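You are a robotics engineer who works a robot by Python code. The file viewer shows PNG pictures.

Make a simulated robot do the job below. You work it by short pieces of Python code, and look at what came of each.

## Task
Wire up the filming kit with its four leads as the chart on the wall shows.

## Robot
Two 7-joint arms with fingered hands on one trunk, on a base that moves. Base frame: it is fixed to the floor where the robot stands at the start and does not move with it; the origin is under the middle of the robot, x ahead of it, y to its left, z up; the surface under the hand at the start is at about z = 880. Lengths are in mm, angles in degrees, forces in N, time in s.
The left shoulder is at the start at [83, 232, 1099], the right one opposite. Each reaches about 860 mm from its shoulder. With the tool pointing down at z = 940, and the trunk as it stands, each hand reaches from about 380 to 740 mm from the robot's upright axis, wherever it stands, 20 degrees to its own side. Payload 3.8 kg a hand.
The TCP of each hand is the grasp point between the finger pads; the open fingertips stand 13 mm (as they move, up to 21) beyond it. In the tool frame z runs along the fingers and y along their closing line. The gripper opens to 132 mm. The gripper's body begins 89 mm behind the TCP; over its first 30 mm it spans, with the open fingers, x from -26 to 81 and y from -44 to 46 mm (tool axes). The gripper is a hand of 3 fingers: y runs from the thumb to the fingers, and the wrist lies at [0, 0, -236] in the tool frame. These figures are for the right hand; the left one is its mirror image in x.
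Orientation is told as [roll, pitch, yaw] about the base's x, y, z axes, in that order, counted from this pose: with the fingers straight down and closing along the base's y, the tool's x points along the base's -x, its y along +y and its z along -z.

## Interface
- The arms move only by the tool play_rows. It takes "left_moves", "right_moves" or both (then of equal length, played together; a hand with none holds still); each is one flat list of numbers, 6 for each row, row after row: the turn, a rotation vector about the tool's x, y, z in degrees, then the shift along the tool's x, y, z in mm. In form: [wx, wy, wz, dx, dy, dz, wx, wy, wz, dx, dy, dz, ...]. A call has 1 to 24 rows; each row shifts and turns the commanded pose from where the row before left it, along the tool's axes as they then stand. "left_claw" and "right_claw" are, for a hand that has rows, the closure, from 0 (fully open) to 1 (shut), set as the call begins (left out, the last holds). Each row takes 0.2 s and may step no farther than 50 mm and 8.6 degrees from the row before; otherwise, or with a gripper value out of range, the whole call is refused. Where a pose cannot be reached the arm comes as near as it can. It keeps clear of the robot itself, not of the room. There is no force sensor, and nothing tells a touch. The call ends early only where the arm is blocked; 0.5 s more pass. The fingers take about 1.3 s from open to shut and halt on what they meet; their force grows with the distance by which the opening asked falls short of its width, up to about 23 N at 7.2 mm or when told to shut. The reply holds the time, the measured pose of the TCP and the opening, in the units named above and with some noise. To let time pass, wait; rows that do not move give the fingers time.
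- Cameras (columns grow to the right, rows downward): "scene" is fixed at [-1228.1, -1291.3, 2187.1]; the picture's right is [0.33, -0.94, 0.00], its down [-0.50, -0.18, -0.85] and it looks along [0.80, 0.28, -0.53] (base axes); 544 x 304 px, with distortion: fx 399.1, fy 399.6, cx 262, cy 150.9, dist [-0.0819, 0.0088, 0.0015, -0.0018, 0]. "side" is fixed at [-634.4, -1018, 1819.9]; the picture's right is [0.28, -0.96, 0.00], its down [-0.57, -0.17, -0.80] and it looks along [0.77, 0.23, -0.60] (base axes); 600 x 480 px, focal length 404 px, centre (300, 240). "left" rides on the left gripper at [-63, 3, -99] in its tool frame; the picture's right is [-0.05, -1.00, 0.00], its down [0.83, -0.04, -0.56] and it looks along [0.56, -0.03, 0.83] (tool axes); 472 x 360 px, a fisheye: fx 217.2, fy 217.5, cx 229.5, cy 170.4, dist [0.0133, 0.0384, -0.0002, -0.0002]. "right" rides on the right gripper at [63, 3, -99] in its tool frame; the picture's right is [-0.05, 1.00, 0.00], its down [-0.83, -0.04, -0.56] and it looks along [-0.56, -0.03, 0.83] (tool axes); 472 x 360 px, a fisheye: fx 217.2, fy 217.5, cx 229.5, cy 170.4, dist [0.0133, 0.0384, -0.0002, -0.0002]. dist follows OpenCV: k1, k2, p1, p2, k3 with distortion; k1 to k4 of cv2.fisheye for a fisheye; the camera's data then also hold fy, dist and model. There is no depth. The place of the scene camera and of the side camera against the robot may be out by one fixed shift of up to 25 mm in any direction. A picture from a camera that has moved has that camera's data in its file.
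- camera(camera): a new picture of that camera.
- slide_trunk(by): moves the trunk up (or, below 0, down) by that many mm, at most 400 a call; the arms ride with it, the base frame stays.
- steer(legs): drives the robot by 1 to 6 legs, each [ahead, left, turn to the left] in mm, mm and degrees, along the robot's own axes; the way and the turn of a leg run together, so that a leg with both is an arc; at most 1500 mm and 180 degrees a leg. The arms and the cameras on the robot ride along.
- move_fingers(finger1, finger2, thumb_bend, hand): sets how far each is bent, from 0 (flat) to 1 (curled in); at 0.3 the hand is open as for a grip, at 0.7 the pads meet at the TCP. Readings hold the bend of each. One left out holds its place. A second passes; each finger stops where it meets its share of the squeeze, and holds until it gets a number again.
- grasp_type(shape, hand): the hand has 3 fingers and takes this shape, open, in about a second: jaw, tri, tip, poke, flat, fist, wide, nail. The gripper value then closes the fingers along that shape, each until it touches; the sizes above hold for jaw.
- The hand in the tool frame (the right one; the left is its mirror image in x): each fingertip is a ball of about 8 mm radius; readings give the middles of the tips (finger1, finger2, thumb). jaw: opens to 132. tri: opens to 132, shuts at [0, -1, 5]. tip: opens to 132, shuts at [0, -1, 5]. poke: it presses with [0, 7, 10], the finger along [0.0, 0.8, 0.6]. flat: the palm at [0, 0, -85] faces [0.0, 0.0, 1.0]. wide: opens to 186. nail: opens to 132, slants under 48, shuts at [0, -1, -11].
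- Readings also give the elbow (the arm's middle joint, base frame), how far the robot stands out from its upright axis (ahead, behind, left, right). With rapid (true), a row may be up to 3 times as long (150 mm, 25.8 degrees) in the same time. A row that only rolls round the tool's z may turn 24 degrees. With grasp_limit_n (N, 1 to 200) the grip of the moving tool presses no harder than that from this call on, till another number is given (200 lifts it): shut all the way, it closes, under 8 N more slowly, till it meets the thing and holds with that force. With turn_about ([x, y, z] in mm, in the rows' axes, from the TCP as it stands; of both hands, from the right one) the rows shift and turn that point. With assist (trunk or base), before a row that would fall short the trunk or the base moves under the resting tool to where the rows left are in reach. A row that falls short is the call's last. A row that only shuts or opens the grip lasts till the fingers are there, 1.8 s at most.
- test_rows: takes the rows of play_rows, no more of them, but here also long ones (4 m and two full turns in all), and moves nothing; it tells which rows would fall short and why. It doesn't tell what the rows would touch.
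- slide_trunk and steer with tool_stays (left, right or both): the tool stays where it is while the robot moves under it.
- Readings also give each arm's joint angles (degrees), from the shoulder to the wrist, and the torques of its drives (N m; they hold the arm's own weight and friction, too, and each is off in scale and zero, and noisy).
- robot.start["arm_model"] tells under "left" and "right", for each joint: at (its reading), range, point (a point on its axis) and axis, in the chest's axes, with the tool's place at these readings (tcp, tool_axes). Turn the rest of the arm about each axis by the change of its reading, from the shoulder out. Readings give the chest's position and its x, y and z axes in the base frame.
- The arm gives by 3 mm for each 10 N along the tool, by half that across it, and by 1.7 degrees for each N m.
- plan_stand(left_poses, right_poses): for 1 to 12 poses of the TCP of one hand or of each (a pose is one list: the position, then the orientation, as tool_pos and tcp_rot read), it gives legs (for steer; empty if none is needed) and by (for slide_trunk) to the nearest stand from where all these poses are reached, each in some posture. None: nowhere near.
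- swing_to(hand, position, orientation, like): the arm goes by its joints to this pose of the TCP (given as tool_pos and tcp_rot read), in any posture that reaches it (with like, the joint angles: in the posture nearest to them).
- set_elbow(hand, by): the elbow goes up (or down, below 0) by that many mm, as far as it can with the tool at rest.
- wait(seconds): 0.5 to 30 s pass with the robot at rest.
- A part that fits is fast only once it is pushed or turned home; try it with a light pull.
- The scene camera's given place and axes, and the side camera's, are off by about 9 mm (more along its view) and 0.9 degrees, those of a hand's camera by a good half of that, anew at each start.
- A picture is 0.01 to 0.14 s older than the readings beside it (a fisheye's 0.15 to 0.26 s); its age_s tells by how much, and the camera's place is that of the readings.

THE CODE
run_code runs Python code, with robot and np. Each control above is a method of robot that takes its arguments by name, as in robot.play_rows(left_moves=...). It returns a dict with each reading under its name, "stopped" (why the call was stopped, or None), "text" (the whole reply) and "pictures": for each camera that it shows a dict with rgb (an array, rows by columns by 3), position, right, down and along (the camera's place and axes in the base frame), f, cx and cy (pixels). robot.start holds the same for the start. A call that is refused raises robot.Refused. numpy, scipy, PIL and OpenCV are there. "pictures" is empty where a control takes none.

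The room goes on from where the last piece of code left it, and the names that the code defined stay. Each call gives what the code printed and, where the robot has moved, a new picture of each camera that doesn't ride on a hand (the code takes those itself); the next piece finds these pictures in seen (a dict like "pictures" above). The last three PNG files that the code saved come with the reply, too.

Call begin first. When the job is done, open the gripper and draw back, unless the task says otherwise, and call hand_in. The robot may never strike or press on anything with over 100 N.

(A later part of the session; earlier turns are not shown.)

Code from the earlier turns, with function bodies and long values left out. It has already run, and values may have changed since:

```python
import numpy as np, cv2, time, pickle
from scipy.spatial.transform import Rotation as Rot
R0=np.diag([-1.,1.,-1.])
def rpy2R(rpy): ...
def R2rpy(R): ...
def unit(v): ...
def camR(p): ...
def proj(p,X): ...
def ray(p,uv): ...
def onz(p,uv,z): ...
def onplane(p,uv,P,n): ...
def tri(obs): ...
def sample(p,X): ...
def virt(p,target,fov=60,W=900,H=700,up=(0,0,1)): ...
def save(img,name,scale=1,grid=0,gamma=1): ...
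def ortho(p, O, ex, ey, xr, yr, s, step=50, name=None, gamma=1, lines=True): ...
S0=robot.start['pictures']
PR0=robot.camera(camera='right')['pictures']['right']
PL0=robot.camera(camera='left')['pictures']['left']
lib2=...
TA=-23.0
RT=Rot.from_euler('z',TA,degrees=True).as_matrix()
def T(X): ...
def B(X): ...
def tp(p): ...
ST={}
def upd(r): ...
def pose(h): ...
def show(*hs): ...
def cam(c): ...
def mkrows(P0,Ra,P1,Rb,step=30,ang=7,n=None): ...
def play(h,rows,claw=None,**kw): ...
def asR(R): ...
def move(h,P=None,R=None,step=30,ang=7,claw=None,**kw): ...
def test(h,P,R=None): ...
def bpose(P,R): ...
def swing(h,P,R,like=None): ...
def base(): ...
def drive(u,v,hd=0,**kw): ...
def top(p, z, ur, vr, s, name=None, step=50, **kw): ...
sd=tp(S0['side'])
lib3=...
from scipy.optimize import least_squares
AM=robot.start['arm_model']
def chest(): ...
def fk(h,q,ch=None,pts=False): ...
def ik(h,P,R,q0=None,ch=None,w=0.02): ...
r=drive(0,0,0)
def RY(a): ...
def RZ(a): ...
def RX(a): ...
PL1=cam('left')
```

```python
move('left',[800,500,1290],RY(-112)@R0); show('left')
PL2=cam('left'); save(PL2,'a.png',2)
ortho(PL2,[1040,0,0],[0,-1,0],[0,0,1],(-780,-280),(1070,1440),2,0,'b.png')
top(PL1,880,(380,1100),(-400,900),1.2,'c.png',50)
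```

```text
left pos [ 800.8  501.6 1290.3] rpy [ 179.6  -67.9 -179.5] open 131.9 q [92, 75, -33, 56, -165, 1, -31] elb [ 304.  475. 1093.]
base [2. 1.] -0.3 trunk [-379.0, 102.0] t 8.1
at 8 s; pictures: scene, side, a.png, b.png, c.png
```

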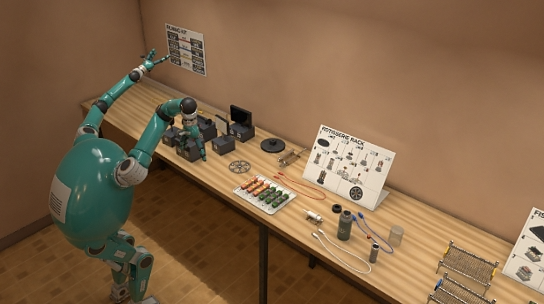

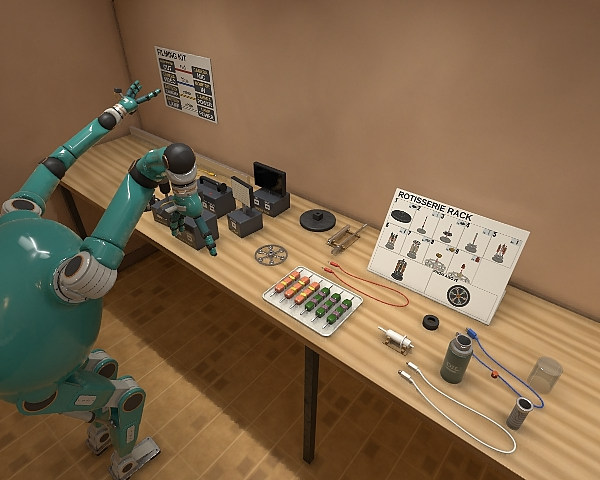

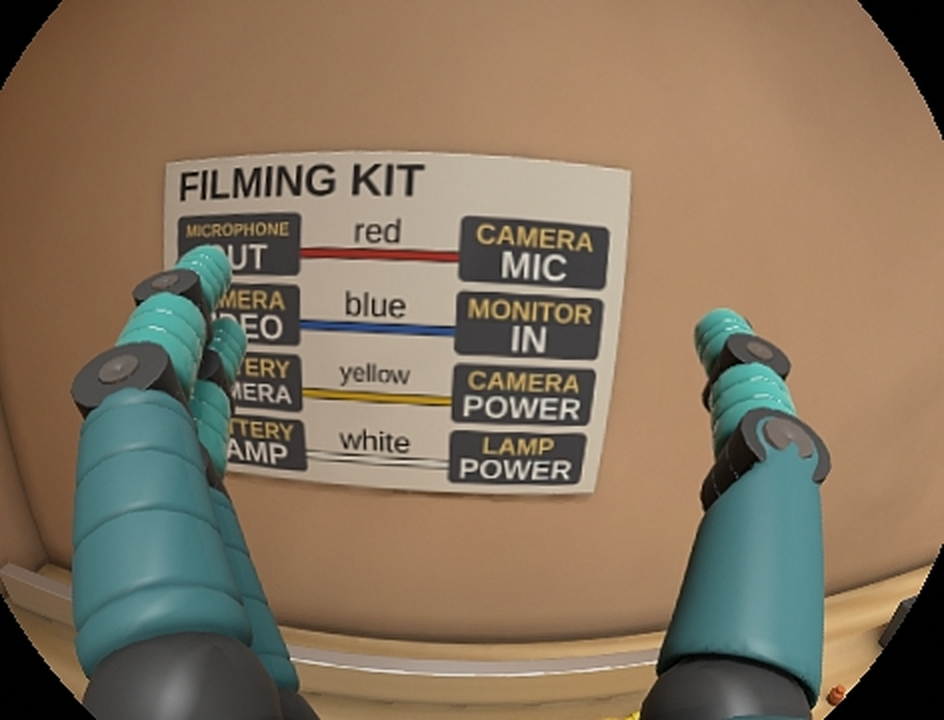

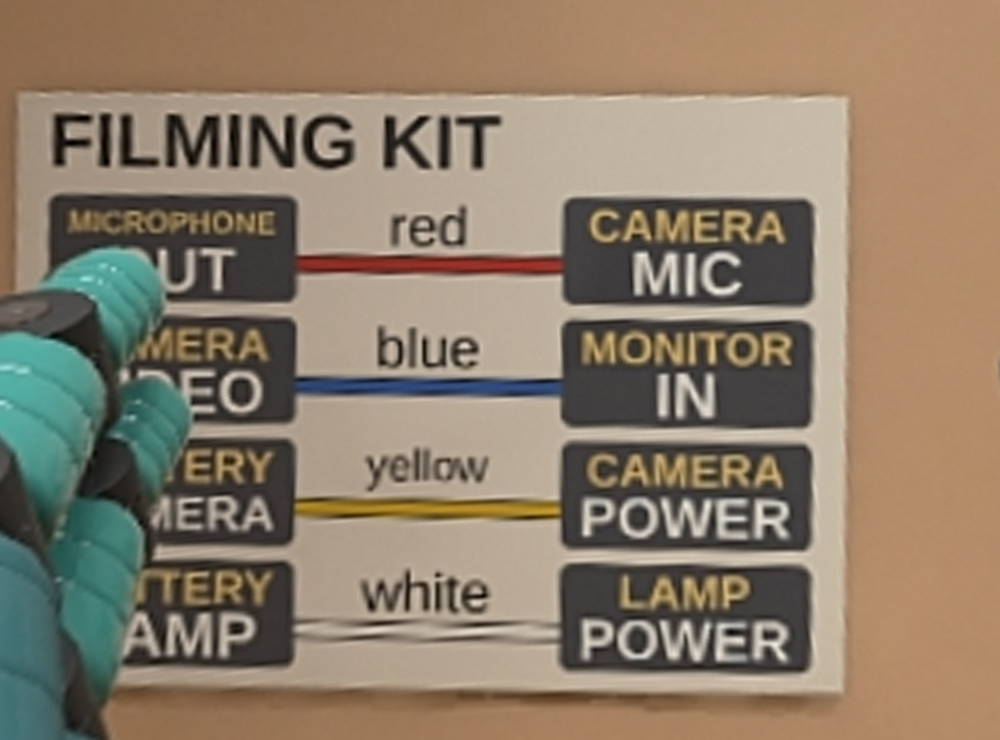

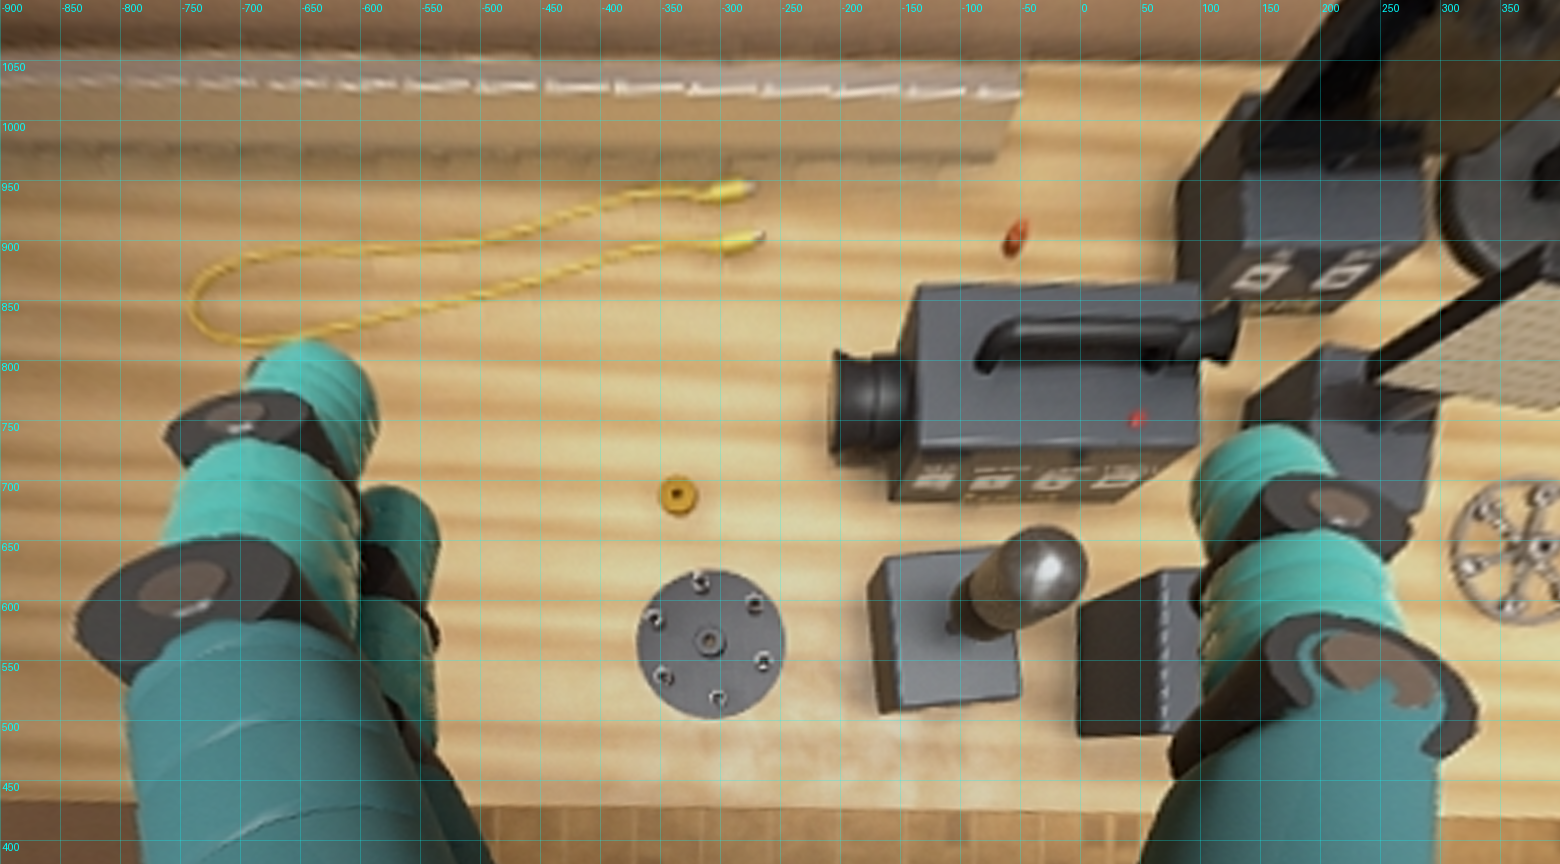

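```python
move('left',[780,590,1290],RZ(8)@RY(-112)@R0)
PL3=cam('left')
ortho(PL3,[1040,0,0],[0,-1,0],[0,0,1],(-780,-280),(1070,1440),1.5,0,'a.png')
move('left',[600,350,1250],RY(-75)@R0)
print(test('left',[560,100,1190],RY(-70)@R0))
move('left',[560,100,1190],RY(-70)@R0); show('left')
PL4=cam('left'); save(PL4,'b.png',2.5)
save(virt(PL4,[690,70,930],50,1200,700),'c.png',gamma=0.7)
```

```text
every row is in reach
left fingertips at the last pose, as now bent (base frame): [[592.0, -61.0, 1202.0], [585.0, -58.0, 1179.0], [529.0, -196.0, 1191.0]]
move off by [2.  0.4 3.5] 0.5
left pos [ 562.   100.4 1193.5] rpy [  0.1 -69.5   0. ] open 131.9 q [124, 61, -52, 125, -131, 104, -11] elb [ 357.  384. 1185.]
base [2. 1.] -0.3 trunk [-381.0, 101.0] t 14.1
at 14 s; pictures: scene, side, a.png, b.png, c.png
```

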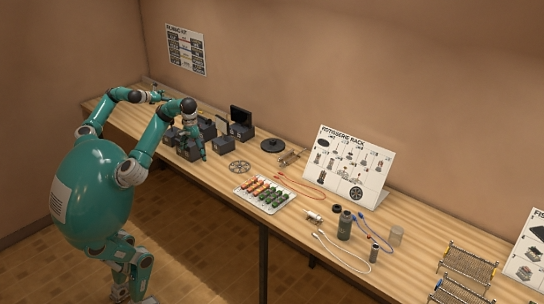

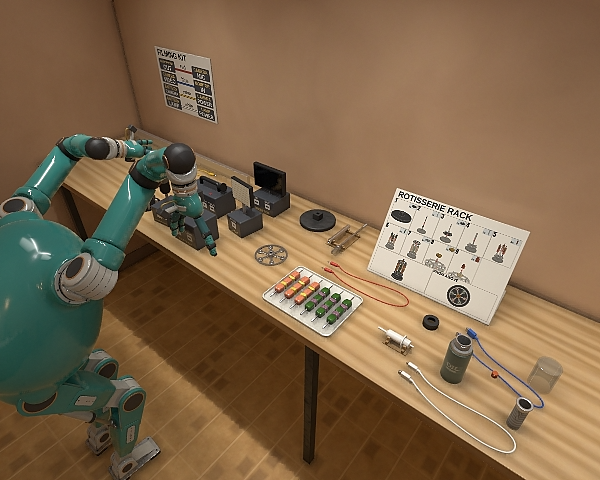

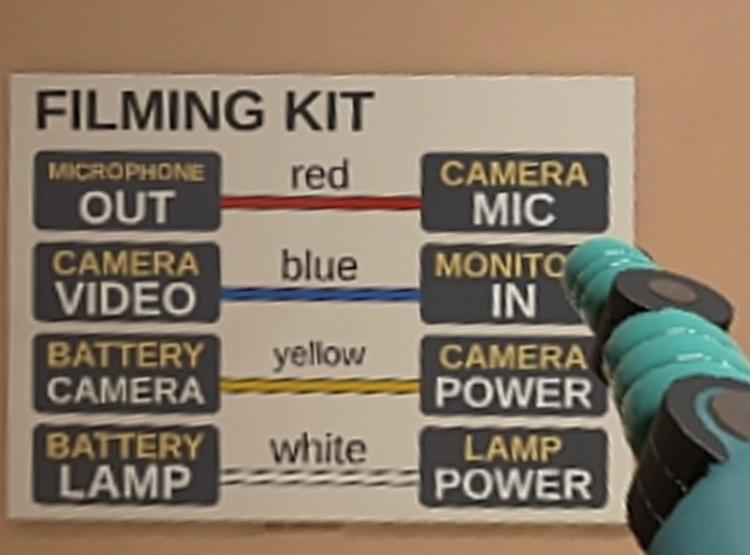

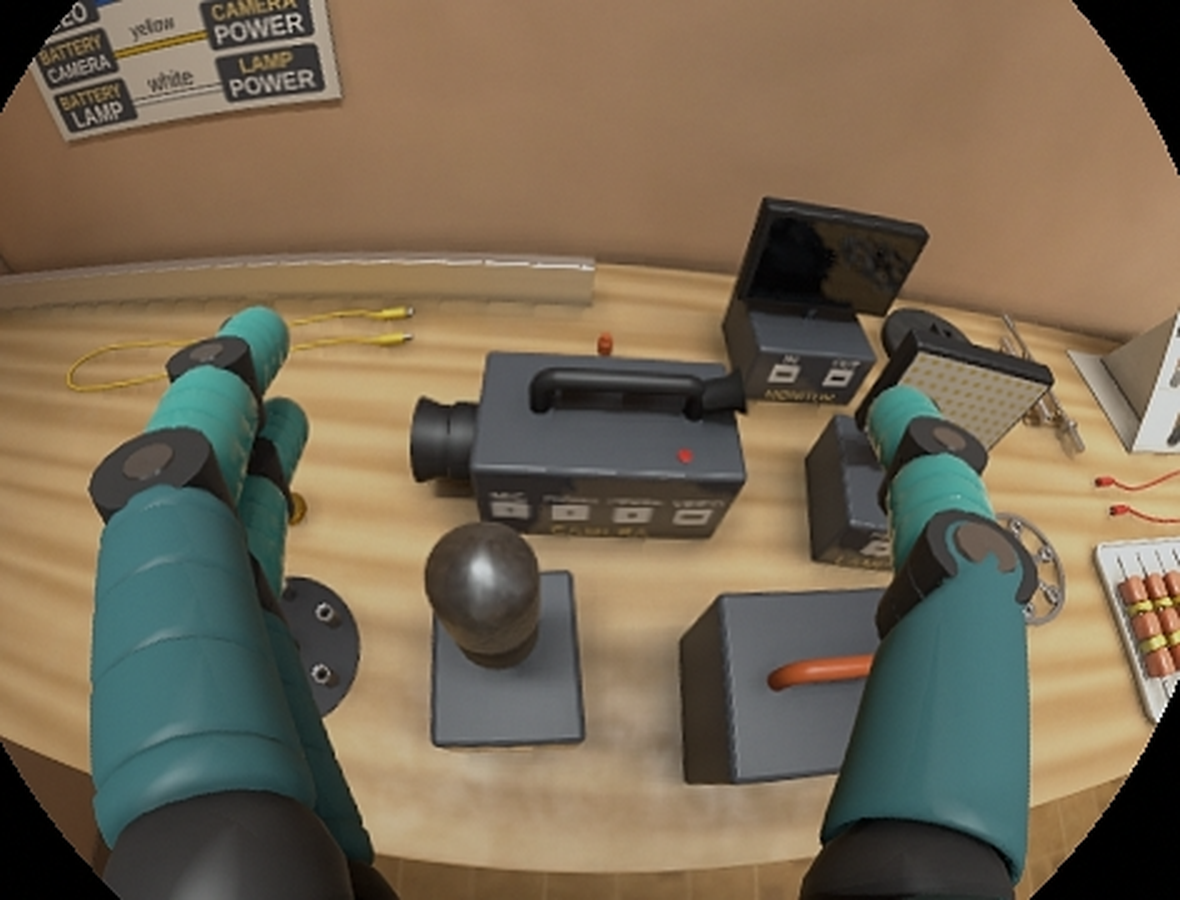

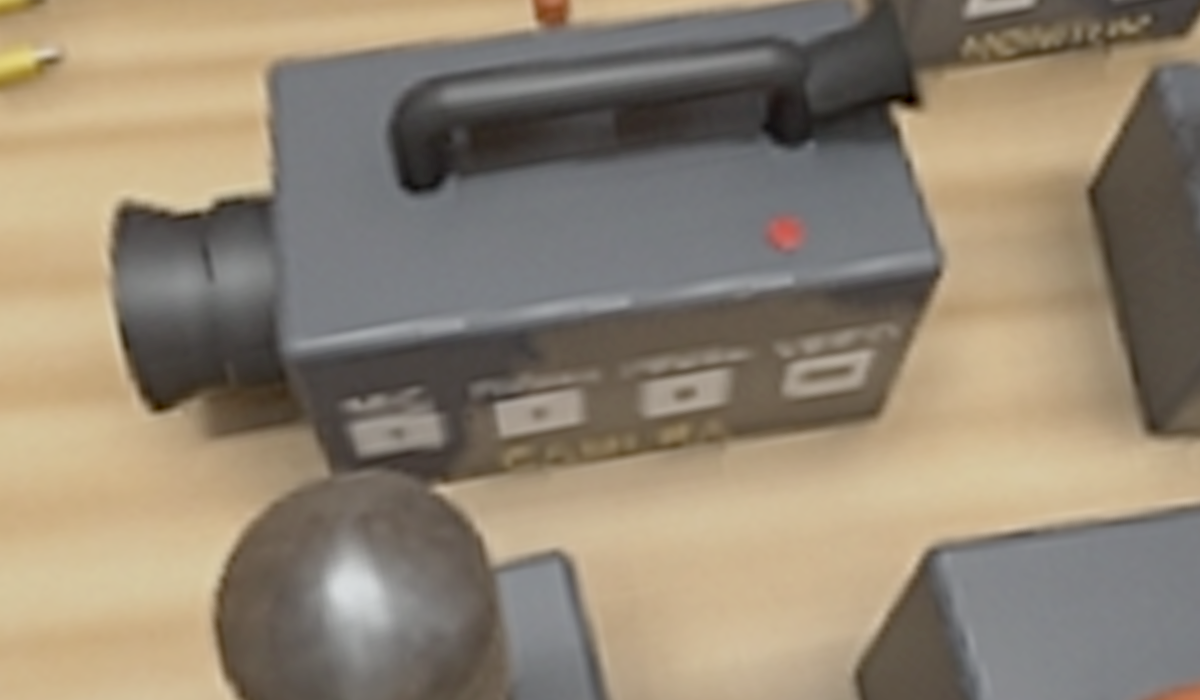

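```python
def camat(h,C,target,roll=0,up=(0,0,1)):
    # tool pose that puts the hand camera at C looking at target; picture upright for left, inverted for right
    a=unit(np.asarray(target,float)-C); r=unit(np.cross(a,up)); d=np.cross(a,r)
    Rc=np.stack([r,d,a],1)@RZ(roll)
    Rtc,ttc=HE0[h]
    R=Rc@Rtc.T; return np.asarray(C,float)-R@ttc,R
HE0={}
for h,p in [('left',PL0),('right',PR0)]:
    P=np.array(robot.start[h+'_tool_pos']); R=rpy2R(robot.start[h+'_tcp_rot'])
    print(h,(R.T@(p['position']-P)).round(2)); print((R.T@camR(p)).round(4))
for p in [PL1,PL2,PL3,PL4]:
    P,R=p['tool']; print((R.T@(p['position']-P)).round(2),(R.T@camR(p)).T.round(4).tolist())
for i in range(4):
    p=cam('left'); print(p['position'].round(2),p['along'].round(4))
for i in range(3):
    r=upd(robot.wait(seconds=0.5)); print(r['left_tool_pos'],r['left_tcp_rot'],r['left_joint angles'],r['left_joint torques'])
```

```text
left [-61.72   2.48 -99.1 ]
[[-0.0551  0.8306  0.5541]
 [-0.9985 -0.0443 -0.033 ]
 [-0.0028 -0.555   0.8317]]
right [  63.5     3.82 -100.41]
[[-0.0524 -0.8303 -0.5549]
 [ 0.9986 -0.0449 -0.0272]
 [-0.0022 -0.5555  0.8314]]
[-62.72   2.94 -97.93] [[-0.0525, -0.9986, -0.0002], [0.8306, -0.0437, -0.5552], [0.5545, -0.0293, 0.8316]]
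[-62.03   3.35 -98.02] [[-0.0507, -0.9987, -0.0013], [0.8299, -0.0414, -0.5564], [0.5556, -0.0293, 0.831]]
[-62.39   3.36 -99.65] [[-0.0535, -0.9985, 0.001], [0.8298, -0.045, -0.5561], [0.5553, -0.0289, 0.8311]]
[-61.17   1.92 -98.81] [[-0.0514, -0.9986, -0.0003], [0.8315, -0.0426, -0.5539], [0.5531, -0.0287, 0.8326]]
[ 490.83  102.1  1285.4 ] [ 0.5862 -0.0272 -0.8097]
[ 490.83  102.1  1285.4 ] [ 0.5862 -0.0272 -0.8097]
[ 490.83  102.1  1285.4 ] [ 0.5862 -0.0272 -0.8097]
[ 490.83  102.1  1285.4 ] [ 0.5862 -0.0272 -0.8097]
[556.1, -127.4, 1193.5] [0.0, -69.6, -23.0] [123.8, 61.4, -52.0, 124.9, -131.2, 103.5, -11.4] [13.21, 4.98, 5.27, -1.56, -0.74, -0.24, -0.22]
[556.1, -127.4, 1193.5] [0.0, -69.6, -23.0] [123.8, 61.4, -52.0, 124.9, -131.2, 103.5, -11.4] [13.53, 5.0, 5.46, -1.66, -0.77, -0.24, -0.18]
[556.1, -127.3, 1193.5] [0.0, -69.6, -23.0] [123.8, 61.4, -52.0, 124.9, -131.2, 103.5, -11.4] [13.64, 4.51, 5.46, -1.5, -0.72, -0.17, -0.19]
at 16 s; pictures: scene, side
```

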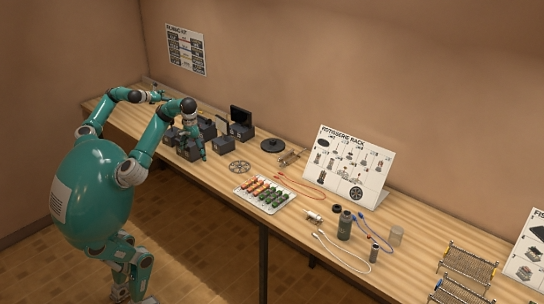

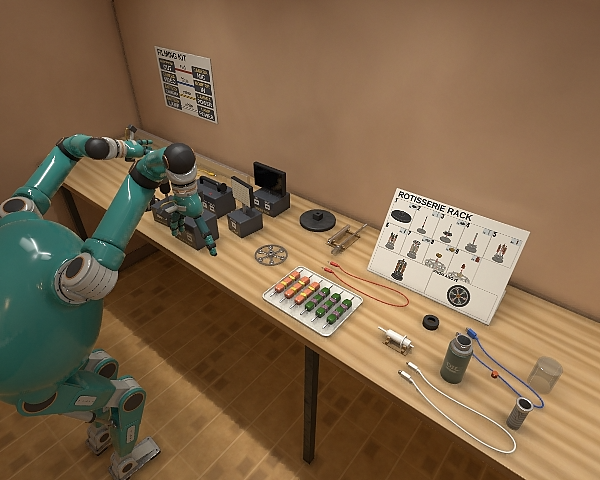

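```python
def nomHE(h):
    s=1 if h=='right' else -1
    r=np.array([-0.0524, 0.9986*s, 0.0]); 
    if h=='right': M=np.array([[-0.0524,0.9986,0],[-0.8303,-0.0436,-0.5556],[-0.5548,-0.0291,0.8315]]).T
    else: M=np.array([[-0.0524,-0.9986,0],[0.8303,-0.0436,-0.5556],[0.5548,-0.0291,0.8315]]).T
    U,_,V=np.linalg.svd(M); return U@V,np.array([63.*s,3,-99])
HE0={h:nomHE(h) for h in('left','right')}
move('left',[620,350,1280],RY(-85)@R0)
CALL=[]
views=[([720,520,1400],[1040,530,1230],0),([720,380,1380],[1040,560,1230],25),([760,340,1330],[1040,520,1200],-20),([700,520,1460],[1040,520,1200],-40),
       ([720,650,1400],[1040,500,1220],-10),([730,640,1330],[1040,540,1230],30),([790,520,1340],[1040,520,1220],5),([640,480,1300],[1040,530,1230],45),([740,480,1480],[1040,530,1180],10)]
for C,t,ro in views:
    P,R=camat('left',np.array(C,float),t,ro)
    tx=test('left',P,R); print(P.round(),R2rpy(R).round(),tx[:60].split('\n')[0])
    if tx.startswith('every') and P[0]<930:
        move('left',P,R,step=40,ang=8); upd(robot.wait(seconds=0.5)); CALL.append(cam('left'))
show('left')
save(np.vstack([np.hstack([p['rgb'] for p in (CALL+CALL)[i:i+3]]) for i in (0,3,6)]),'a.png')
```

```text
[ 825.  524. 1347.] [ 153.  -83. -151.] every row is in reach
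move off by [-0.2  2.8 -2.1] 0.1
[ 816.  433. 1338.] [109. -62. -91.] every row is in reach
[ 852.  401. 1289.] [-124.  -71.  167.] every row is in reach
[ 794.  522. 1390.] [-70. -60.  94.] left hand would fall short: row 1 (row 1: the arm is stretch
[ 816.  606. 1349.] [-137.  -81.  117.] left hand would fall short: row 1 (row 1: the arm is stretch
[ 837.  604. 1298.] [ 112.  -56. -143.] left hand would fall short: row 1 (row 1: joint 3, 5 at its 
[ 897.  520. 1292.] [ 137.  -79. -139.] left hand would fall short: row 1 (row 1: joint 3, 5 at its 
[ 755.  493. 1282.] [ 109.  -40. -119.] left hand would fall short: row 1 (row 1: joint 3, 5 at its 
[ 824.  494. 1399.] [ 42. -75. -39.] left hand would fall short: row 1 (row 1: the arm is stretch
left pos [ 850.8  399.9 1288.9] rpy [-124.3  -71.1  166.7] open 131.9 q [135, 43, -109, 29, -155, 56, 15] elb [ 395.  279. 1192.]
base [2. 1.] -0.3 trunk [-376.0, 105.0] t 25.7
Traceback (most recent call last):
  File "code9", line 19, in <module>
    save(np.vstack([np.hstack([p['rgb'] for p in (CALL+CALL)[i:i+3]]) for i in (0,3,6)]),'a.png')
                    ~~~~~~~~~^^^^^^^^^^^^^^^^^^^^^^^^^^^^^^^^^^^^^^^^
ValueError: need at least one array to concatenate
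at 26 s; pictures: scene, side
```

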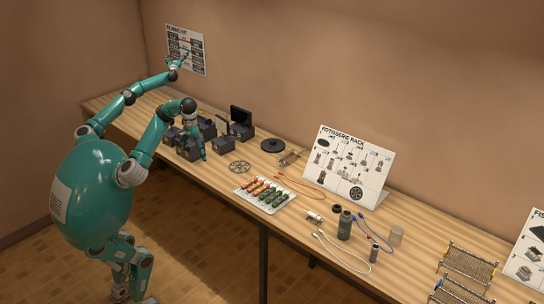

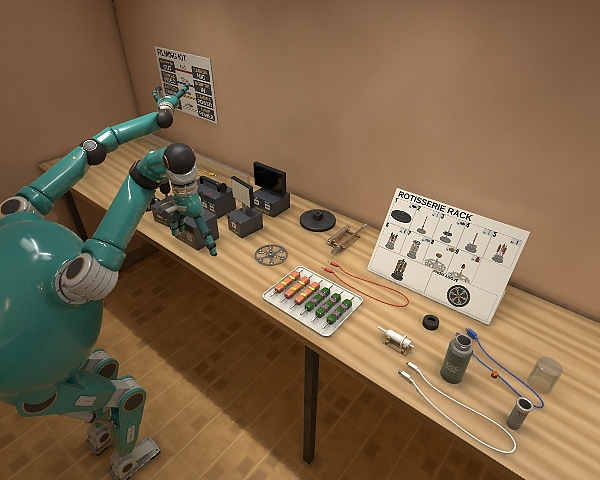

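```python
move('left',[620,300,1300],RY(-90)@R0,step=40,ang=8)
move('right',[330,-330,1250],RY(-20)@R0,step=40,ang=8)
r=drive(90,420,0); show(); print(r['stands out'])
for C,t,ro in views[3:]+views[:1]:
    P,R=camat('left',np.array(C,float),t,ro)
    tx=test('left',P,R); print(P.round(),R2rpy(R).round(),tx[:90].split('\n')[0])
    if tx.startswith('every') and P[0]<930:
        move('left',P,R,step=40,ang=8); upd(robot.wait(seconds=0.5)); CALL.append(cam('left')); print(T(ST['left_elbow']).round())
show('left')
save(np.vstack([np.hstack([p['rgb'] for p in (CALL*3)[i:i+3]]) for i in (0,3,6)]),'a.png')
```

```text
move off by [ 1.3  1.2 -3. ] 0.4
left pos [ 709.3  732.7 1298.3] rpy [-124.7  -89.8  125.6] open 131.9 q [151, 100, -94, 119, -139, 54, -16] elb [ 275.  937. 1217.]
right pos [ 424.    96.9 1250.3] rpy [ -0.1 -20.    0.8] open 131.6 q [168, -1, 74, 106, 53, 115, 5] elb [ 340.  355. 1320.]
base [ 93. 420.] 0.2 trunk [-377.0, 104.0] t 33.8
[634.0, 280.0, 588.0, 412.0]
[ 794.  522. 1390.] [-70. -60.  94.] every row is in reach
[ 423.  664. 1302.]
[ 816.  606. 1349.] [-137.  -81.  117.] every row is in reach
[ 376.  867. 1236.]
[ 837.  604. 1298.] [ 112.  -56. -143.] every row is in reach
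[ 392.  882. 1174.]
[ 897.  520. 1292.] [ 137.  -79. -139.] left hand would fall short: row 1 (row 1: joint 5 at its end (1 is at the shoulder); short
[ 755.  493. 1282.] [ 109.  -40. -119.] left hand would fall short: row 1 (row 1: joint 5 at its end (1 is at the shoulder); short
[ 824.  494. 1399.] [ 42. -75. -39.] every row is in reach
[ 421.  683. 1304.]
[ 825.  524. 1347.] [ 153.  -83. -151.] every row is in reach
[ 433.  758. 1265.]
left pos [ 824.1  523.  1347.2] rpy [ 153.7  -83.6 -151.6] open 131.9 q [144, 56, -86, 86, -152, 64, -10] elb [ 433.  758. 1265.]
base [ 93. 419.] 0.2 trunk [-377.0, 104.0] t 44.9
at 45 s; pictures: scene, side, a.png
```

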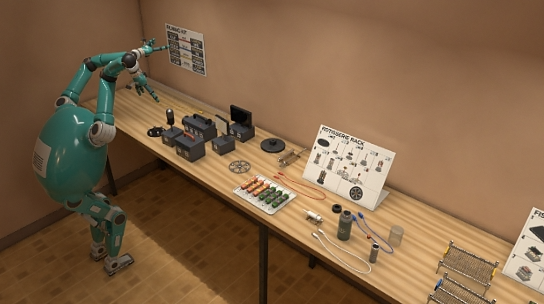

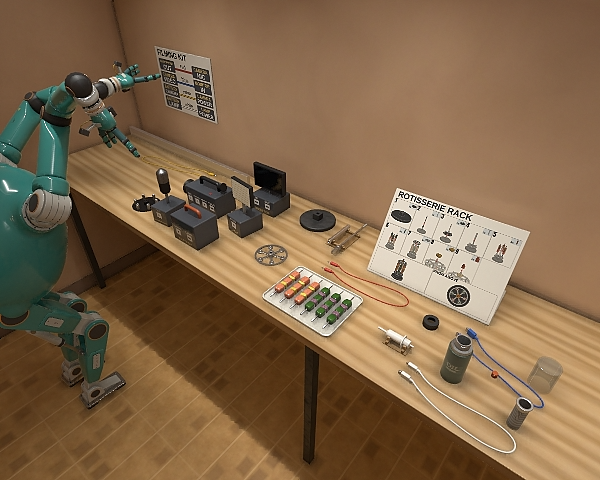

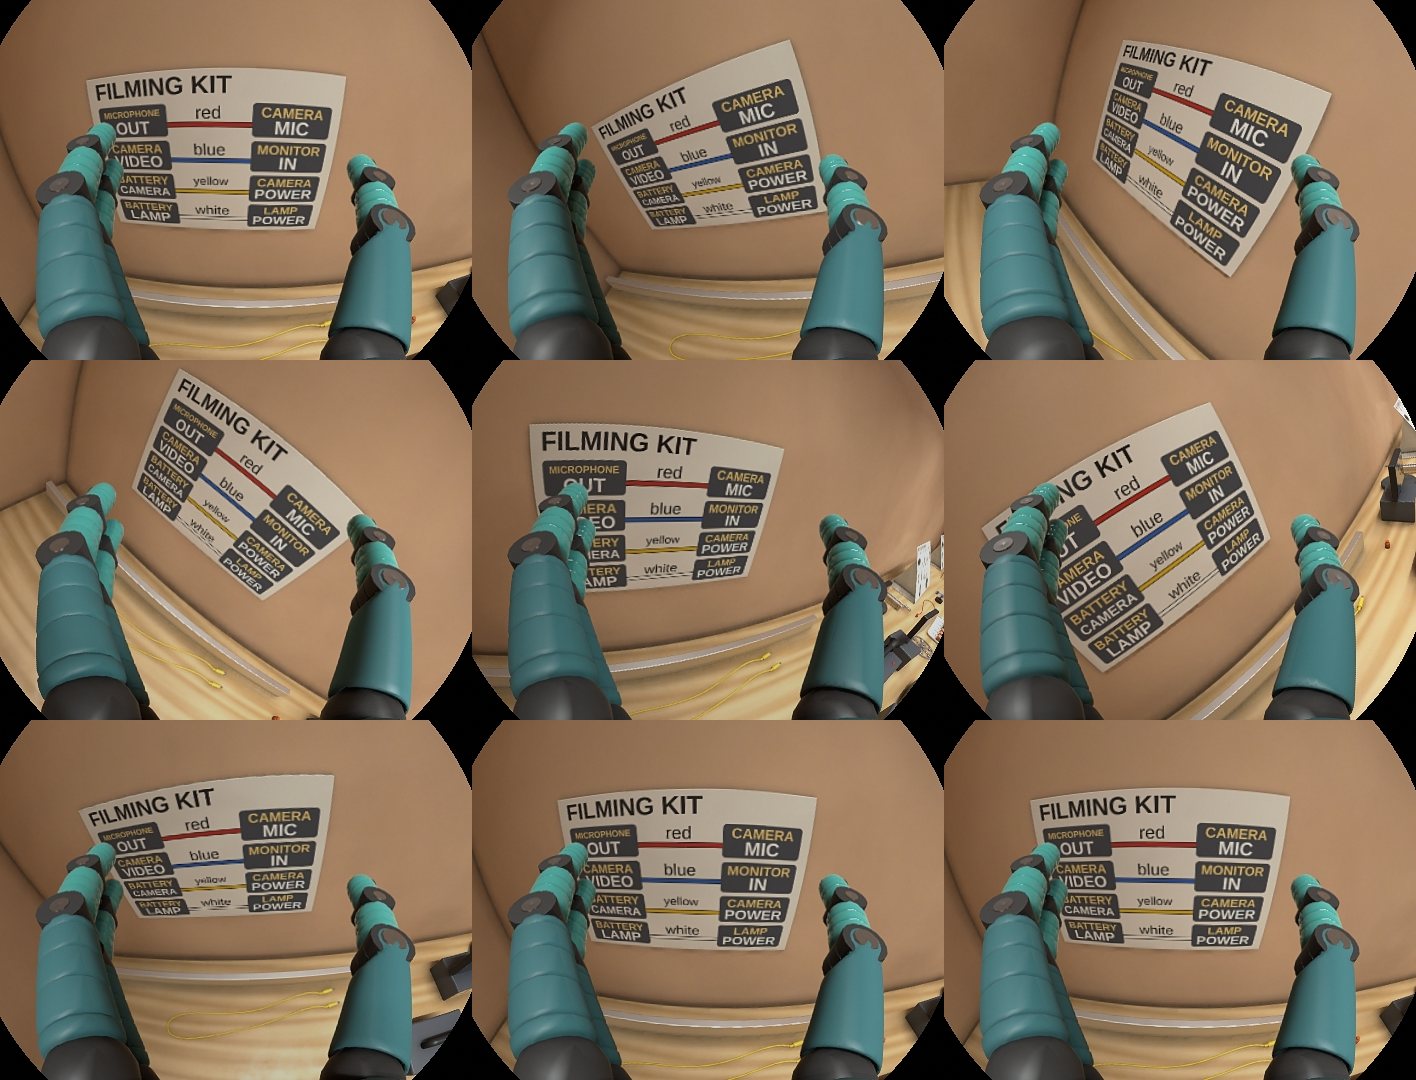

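```python
move('left',[740,640,1250],RY(-70)@R0,step=40,ang=8); upd(robot.wait(seconds=0.5)); PL5=cam('left')
move('left',[560,760,1200],RZ(-10)@RY(-45)@R0,step=40,ang=8); upd(robot.wait(seconds=0.5)); PL6=cam('left'); show('left')
move('right',[600,200,1270],RY(-40)@R0,step=40,ang=8)
CALR=[]
viewsR=[([700,300,1250],[1040,520,1250],0),([720,420,1270],[1040,540,1260],25),([740,480,1230],[1040,520,1260],-20),([680,400,1330],[1040,520,1230],-40),
       ([720,540,1260],[1040,480,1250],-10),([760,380,1200],[1040,500,1260],10),([660,420,1180],[1040,520,1280],35),([720,330,1300],[1040,500,1230],-25),([760,500,1300],[1040,520,1220],0)]
for C,t,ro in viewsR:
    P,R=camat('right',np.array(C,float),t,ro+180)
    tx=test('right',P,R); print(P.round(),R2rpy(R).round(),tx[:90].split('\n')[0])
    if tx.startswith('every') and P[0]<900:
        move('right',P,R,step=40,ang=8); upd(robot.wait(seconds=0.5)); CALR.append(cam('right')); print(T(ST['right_elbow']).round())
show()
save(np.vstack([np.hstack([p['rgb'] for p in (CALR*9)[i:i+3]]) for i in (0,3,6)]),'a.png')
```

```text
left pos [ 558.2  761.3 1202.1] rpy [  0.3 -44.9 -10.5] open 131.9 q [148, 110, -74, 117, -77, 86, -58] elb [ 223.  958. 1191.]
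base [ 93. 419.] 0.2 trunk [-377.0, 104.0] t 49.2
[ 798.  364. 1247.] [ -4. -56.  38.] every row is in reach
[ 409.  380. 1223.]
[ 829.  462. 1264.] [ 36. -49.  -7.] every row is in reach
[ 413.  360. 1238.]
[ 856.  495. 1239.] [-41. -54.  43.] every row is in reach
[ 410.  392. 1196.]
[ 788.  434. 1298.] [-46. -26.  58.] every row is in reach
[ 393.  369. 1258.]
[ 835.  518. 1254.] [-21. -52.   8.] right hand would fall short: row 1 (row 1: the arm is stretched; short by 89.0 mm and 38.0
[ 866.  426. 1220.] [ 18. -67.  10.] every row is in reach
[ 410.  394. 1195.]
[ 770.  451. 1207.] [ 65. -56. -35.] every row is in reach
[ 312.  454. 1231.]
[ 822.  383. 1275.] [-34. -38.  58.] every row is in reach
[ 401.  359. 1257.]
[ 872.  508. 1265.] [ -3. -40.   8.] right hand would fall short: row 1 (row 1: the arm is stretched; short by 105.0 mm and 30.
left pos [ 557.8  761.4 1202.3] rpy [  0.3 -45.  -10.5] open 131.9 q [149, 110, -73, 116, -77, 86, -58] elb [ 226.  959. 1195.]
right pos [ 822.4  384.  1276.5] rpy [-34.5 -37.8  58.5] open 131.6 q [156, -3, 100, 42, 98, 77, 39] elb [ 401.  359. 1257.]
base [ 93. 419.] 0.2 trunk [-377.0, 104.0] t 65.6
at 66 s; pictures: scene, side, a.png
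```

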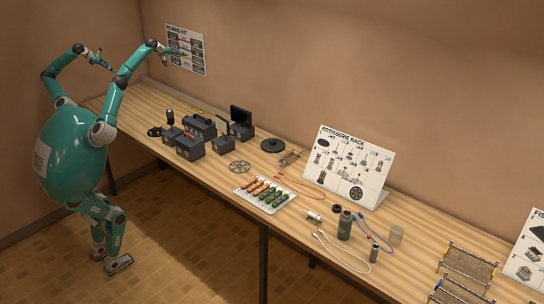

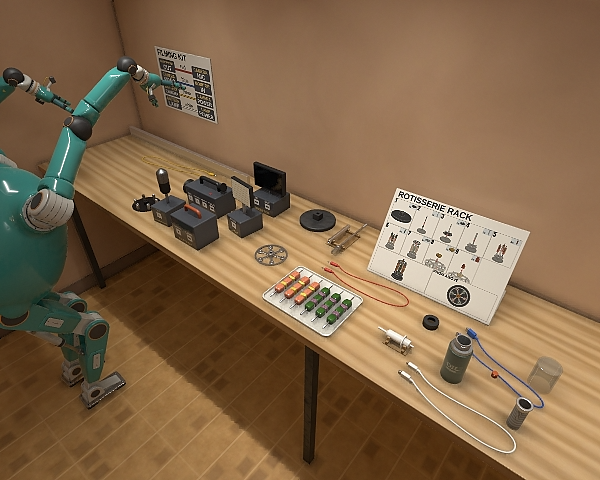

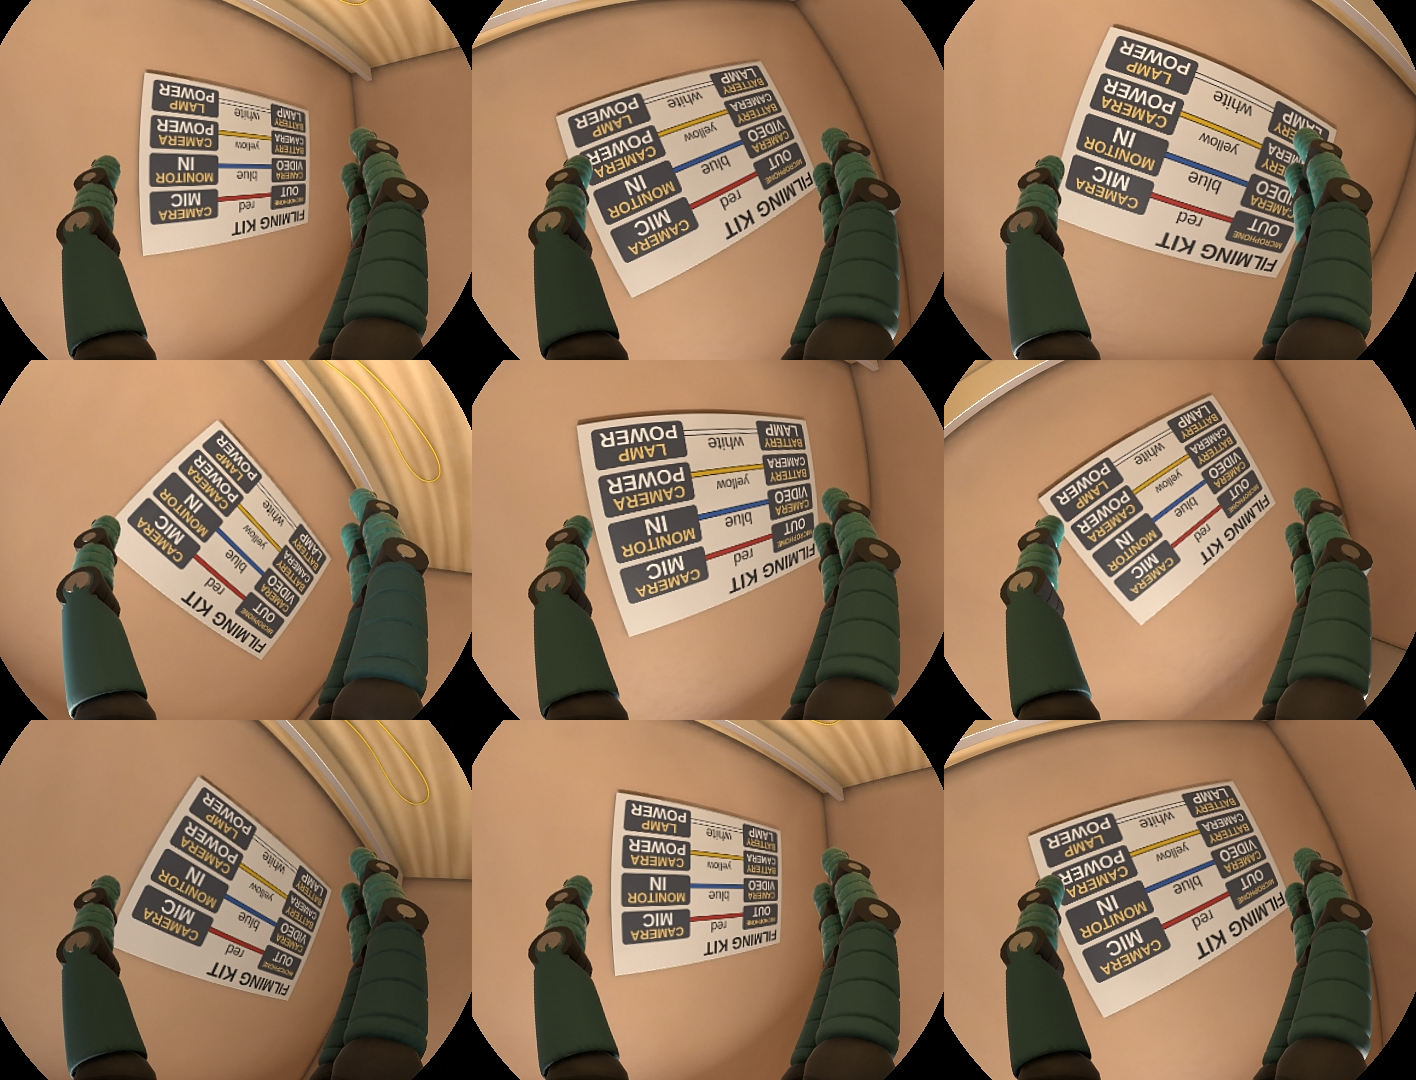

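```python
lib4 = r'''
CORR={'left':np.zeros(6),'right':np.zeros(6)}
def corr(p,c=None):
    # p: raw picture (table frame); correction in the camera's own axes
    q=dict(p); raw=p.get('raw') or {k:p[k] for k in('position','right','down','along')}
    q['raw']=raw
    c=CORR[p['hand']] if c is None else c
    U,_,V=np.linalg.svd(camR(raw)); Rc=U@V
    q['position']=raw['position']+Rc@c[:3]; Rn=Rc@Rot.from_rotvec(c[3:6],degrees=True).as_matrix()
    q['right'],q['down'],q['along']=Rn.T
    return q
def subpix(m):
    _,mx,_,(x,y)=cv2.minMaxLoc(m)
    if x in(0,m.shape[1]-1) or y in(0,m.shape[0]-1): return None
    dx=(m[y,x-1]-m[y,x+1])/(2*(m[y,x-1]-2*m[y,x]+m[y,x+1])); dy=(m[y-1,x]-m[y+1,x])/(2*(m[y-1,x]-2*m[y,x]+m[y+1,x]))
    return x+dx,y+dy,mx
'''
open('lib4.py','w').write(lib4); exec(lib4)
pics=CALL+[PL2,PL3]+CALR
def chartobs(pics,U,srch=16,thr=0.9):
    ims=[]
    for p in pics:
        im=ortho(corr(p),[U,0,0],[0,-1,0],[0,0,1],(-780,-270),(1060,1460),1,0)
        ims.append(cv2.GaussianBlur(cv2.cvtColor(im,cv2.COLOR_RGB2GRAY).astype(np.float32),(0,0),1.5))
    ref=ims[len(CALL)+2]
    pts=cv2.goodFeaturesToTrack(ref,90,0.08,16,blockSize=15)[:,0].astype(int)
    obs=[];X0=[]
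    w=16
    for (x,y) in pts:
        if x<45 or y<45 or x>465 or y>355: continue
        t=ref[y-w:y+w+1,x-w:x+w+1]; o=[]
        for i,im in enumerate(ims):
            s=subpix(cv2.matchTemplate(im[y-w-srch:y+w+srch+1,x-w-srch:x+w+srch+1],t,cv2.TM_CCOEFF_NORMED))
            if s and s[2]>thr:
                X=np.array([U,780-(x+s[0]-srch),1460-(y+s[1]-srch)]); o.append((i,len(X0),*proj(corr(pics[i]),X)))
        if len(o)>=6: obs+=o; X0.append([U,780-x,1460-y])
    return np.array(obs),np.array(X0,float)
def BA(pics,obs,X0,perpose=0):
    n=len(pics); I=obs[:,0].astype(int); J=obs[:,1].astype(int); m=len(X0)
    def unpack(x):
        c={'left':x[:6],'right':x[6:12]}; pl=x[12:15]; yz=x[15:15+2*m].reshape(-1,2)
        X=np.c_[pl[0]+pl[1]*(yz[:,0]-520)/100+pl[2]*(yz[:,1]-1250)/100,yz]
        d=x[15+2*m:].reshape(n,6) if perpose else np.zeros((n,6))
        return c,X,d
    def f(x):
        c,X,d=unpack(x); r=np.zeros((len(obs),2))
        for i,p in enumerate(pics):
            k=I==i; r[k]=proj(corr(p,c[p['hand']]+d[i]),X[J[k]])-obs[k,2:]
        return np.r_[r.ravel()/0.2,x[:12]/np.tile([5,5,5,.6,.6,.6],2),(d/np.array([1,1,1,.2,.2,.2])/max(perpose,1e-9)).ravel()]
    x0=np.r_[CORR['left'],CORR['right'],X0[0,0],0,0,X0[:,1:].ravel(),np.zeros(6*n if perpose else 0)]
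    s=least_squares(f,x0,loss='soft_l1',max_nfev=30)
    c,X,d=unpack(s.x); r=s.fun[:2*len(obs)].reshape(-1,2)*0.2
    cov=np.linalg.inv(s.jac.T@s.jac)
    print('L',c['left'].round(2),'R',c['right'].round(2),'plane',s.x[12:15].round(2),'med res',np.median(np.linalg.norm(r,axis=1)).round(3)); print('sd',np.sqrt(np.diag(cov))[:15].round(2))
    print([round(float(np.median(np.linalg.norm(r[I==i],axis=1))),2) if (I==i).any() else None for i in range(n)])
    return c,X,d
obs,X0=chartobs(pics,1032); print(len(obs),len(X0))
c,X,d=BA(pics,obs,X0); CORR.update(c)
obs,X0=chartobs(pics,X[:,0].mean(),6); print(len(obs),len(X0))
c,X,d=BA(pics,obs,X0); CORR.update(c)
c2,X2,d2=BA(pics,obs,X0,0.5); print(d2.round(2))
```

```text
1343 89
L [-1.9  -1.51 13.35  0.02 -0.03 -0.72] R [-5.17 -4.58 12.99 -0.8   0.52 -0.52] plane [ 1.04997e+03 -8.00000e-01 -1.90000e-01] med res 0.451
sd [0.25 0.27 0.32 0.04 0.04 0.04 0.18 0.22 0.32 0.03 0.03 0.04 0.07 0.07
 0.07]
[0.18, 0.28, 0.55, 1.25, 0.9, 0.46, 0.58, 0.18, 0.89, 1.94, 0.22, 0.38, 0.89, 0.16, 0.42, 1.26, 0.33]
1417 88
L [-3.38 -0.81  3.35 -0.01 -0.17 -0.63] R [-3.61 -5.32  3.99 -0.87  0.53 -0.43] plane [ 1.05086e+03 -2.30000e-01 -1.20000e-01] med res 0.453
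sd [0.24 0.26 0.29 0.04 0.03 0.03 0.2  0.21 0.28 0.03 0.03 0.04 0.06 0.06
 0.06]
[0.13, 0.41, 0.58, 0.46, 0.76, 0.81, 0.38, 0.29, 0.93, 0.5, 0.14, 0.86, 0.26, 0.53, 0.38, 0.89, 0.27]
L [-2.01  0.1   7.51  0.11 -0.17 -0.31] R [-1.32 -3.41  6.54 -0.5   0.02 -0.13] plane [ 1.05096e+03  3.90000e-01 -1.60000e-01] med res 0.041
sd [0.62 0.55 1.81 0.07 0.08 0.1  0.63 0.58 1.73 0.08 0.09 0.09 0.7  0.15
 0.12]
[0.04, 0.04, 0.04, 0.04, 0.05, 0.03, 0.04, 0.05, 0.04, 0.04, 0.05, 0.04, 0.03, 0.04, 0.04, 0.03, 0.03]
[[ 0.05  0.04 -0.71  0.01 -0.02 -0.03]
 [-0.14  0.05  0.18 -0.03  0.08 -0.03]
 [-0.71 -0.61  0.75  0.01  0.01 -0.07]
 [-0.31  1.1  -0.2  -0.05 -0.07  0.03]
 [-0.57 -0.62 -1.43  0.06 -0.05  0.01]
 [ 0.08  0.49  0.61 -0.02 -0.03  0.05]
 [ 0.58 -0.54 -0.81  0.02 -0.04  0.08]
 [ 0.04  0.09  0.16  0.08 -0.02 -0.05]
 [ 0.28  1.34  0.48 -0.06  0.05 -0.07]
 [ 0.53 -0.39  0.06 -0.01  0.19  0.12]
 [-0.18 -0.04  0.49 -0.04  0.04 -0.01]
 [ 0.02 -0.32 -0.15  0.08 -0.04  0.05]
 [-0.15 -1.13 -0.11  0.01 -0.06 -0.05]
 [ 0.18  0.51 -0.29 -0.04  0.09 -0.03]
 [-0.26  0.29  0.31  0.04 -0.14 -0.04]
 [ 0.52  1.14 -0.71 -0.17  0.03  0.05]
 [-0.02 -0.43  0.46  0.04  0.05  0.03]]
at 66 s; pictures: none, as the robot has not moved
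```

```python
D=[]
for i,p in enumerate(pics):
    P,R=p['tool']; Rtc,ttc=HE0[p['hand']]
    Ct=P+R@ttc; Rt=R@Rtc; Rc=camR(p)
    D.append(np.r_[Rc.T@(Ct-p['position']),Rot.from_matrix(Rc.T@Rt).as_rotvec(degrees=True)])
D=np.array(D); print(D.round(2)); print(D.std(0).round(2),d2.std(0).round(2))
print([np.corrcoef(D[:,k],d2[:,k])[0,1].round(2) for k in range(6)])
print([(np.polyfit(D[:,k],d2[:,k],1)[0]).round(2) for k in range(6)])
```

```text
[[-0.22  0.39 -1.14 -0.    0.07  0.03]
 [-0.14 -0.64 -0.65 -0.01  0.13  0.04]
 [-0.99 -2.15 -0.44 -0.17  0.08  0.06]
 [ 1.36  1.14  0.49 -0.1  -0.34 -0.09]
 [-0.88 -0.82 -1.56  0.08  0.05 -0.13]
 [ 1.37 -0.22 -0.37 -0.01 -0.13  0.06]
 [ 0.99 -0.61 -1.06 -0.02 -0.03  0.09]
 [-0.01  0.77 -0.52  0.09 -0.05 -0.06]
 [ 0.4  -0.25 -1.35  0.05 -0.01 -0.12]
 [ 0.39 -0.85  0.21  0.04  0.02  0.08]
 [-0.06 -1.03 -0.77 -0.07  0.05 -0.01]
 [-0.   -1.92 -0.36  0.01 -0.11  0.09]
 [-1.32 -2.67  0.31 -0.05 -0.08 -0.16]
 [-1.17 -0.21  0.41 -0.07  0.08  0.03]
 [-0.99 -0.89  0.73  0.02 -0.09 -0.06]
 [-1.34 -0.44 -1.85 -0.24  0.13  0.09]
 [-0.   -1.1   0.06  0.09  0.15  0.03]]
[0.85 0.95 0.74 0.09 0.12 0.08] [0.35 0.67 0.57 0.06 0.07 0.05]
[np.float64(0.26), np.float64(0.67), np.float64(0.43), np.float64(0.72), np.float64(0.55), np.float64(0.56)]
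[np.float64(0.11), np.float64(0.48), np.float64(0.33), np.float64(0.49), np.float64(0.35), np.float64(0.36)]
at 66 s; pictures: none, as the robot has not moved
```

```python
def fuse(p):
    P,R=p['tool']; Rtc,ttc=HE0[p['hand']]
    raw=p.get('raw0') or {k:p[k] for k in('position','right','down','along')}
    U,_,V=np.linalg.svd(camR(raw)); Rc=U@V
    Rn=Rc@Rot.from_rotvec(0.45*Rot.from_matrix(Rc.T@R@Rtc).as_rotvec()).as_matrix()
    Cn=0.55*raw['position']+0.45*(P+R@ttc)
    q=dict(p); q['raw0']=raw; q['raw']=dict(position=Cn,right=Rn[:,0],down=Rn[:,1],along=Rn[:,2])
    q['toolf']=(Cn-Rn@Rtc.T@ttc,Rn@Rtc.T)
    return corr(q)
pics=[fuse(p) for p in pics]
c2,X2,d2=BA(pics,obs,X0,0.4); CORR.update(c2); print(d2.std(0).round(2))
CHART=(pics,obs,X2)
ALL=[]
def shot(h,wait=0.5):
    if wait: upd(robot.wait(seconds=wait))
    p=fuse(cam(h)); p['id']=len(ALL); p['tips']=np.array(ST[h+'_fingertips']); ALL.append(p); return p
print(test('right',[780,330,1100],RY(-15)@R0))
move('right',[720,330,1200],RY(-20)@R0,step=40,ang=8)
move('right',[830,330,1020],RY(-20)@R0,step=30,ang=8); show('right')
a=shot('right'); save(a,'a.png',2)
top(a,885,(850,1000),(220,420),6,'b.png',10,lines=False)
```

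```text
L [-2.39  0.43  7.02  0.08 -0.11 -0.35] R [-0.75 -2.78  5.78 -0.44 -0.03 -0.19] plane [ 1.05049e+03  4.40000e-01 -1.20000e-01] med res 0.042
sd [0.47 0.46 1.42 0.06 0.07 0.08 0.48 0.47 1.37 0.07 0.07 0.08 0.53 0.12
 0.11]
[0.05, 0.04, 0.05, 0.04, 0.04, 0.04, 0.04, 0.05, 0.04, 0.04, 0.05, 0.03, 0.03, 0.04, 0.04, 0.04, 0.04]
[0.29 0.42 0.47 0.04 0.06 0.04]
every row is in reach
right fingertips at the last pose, as now bent (base frame): [[867.0, 71.0, 1092.0], [888.0, 62.0, 1098.0], [819.0, -71.0, 1097.0]]
right pos [ 830.3  328.6 1021.8] rpy [ -0.  -19.8  -0.1] open 131.6 q [137, -2, 103, 37, 91, 85, 84] elb [ 458.  329. 1166.]
base [ 93. 419.] 0.2 trunk [-377.0, 104.0] t 69.3
at 70 s; pictures: scene, side, a.png, b.png
```

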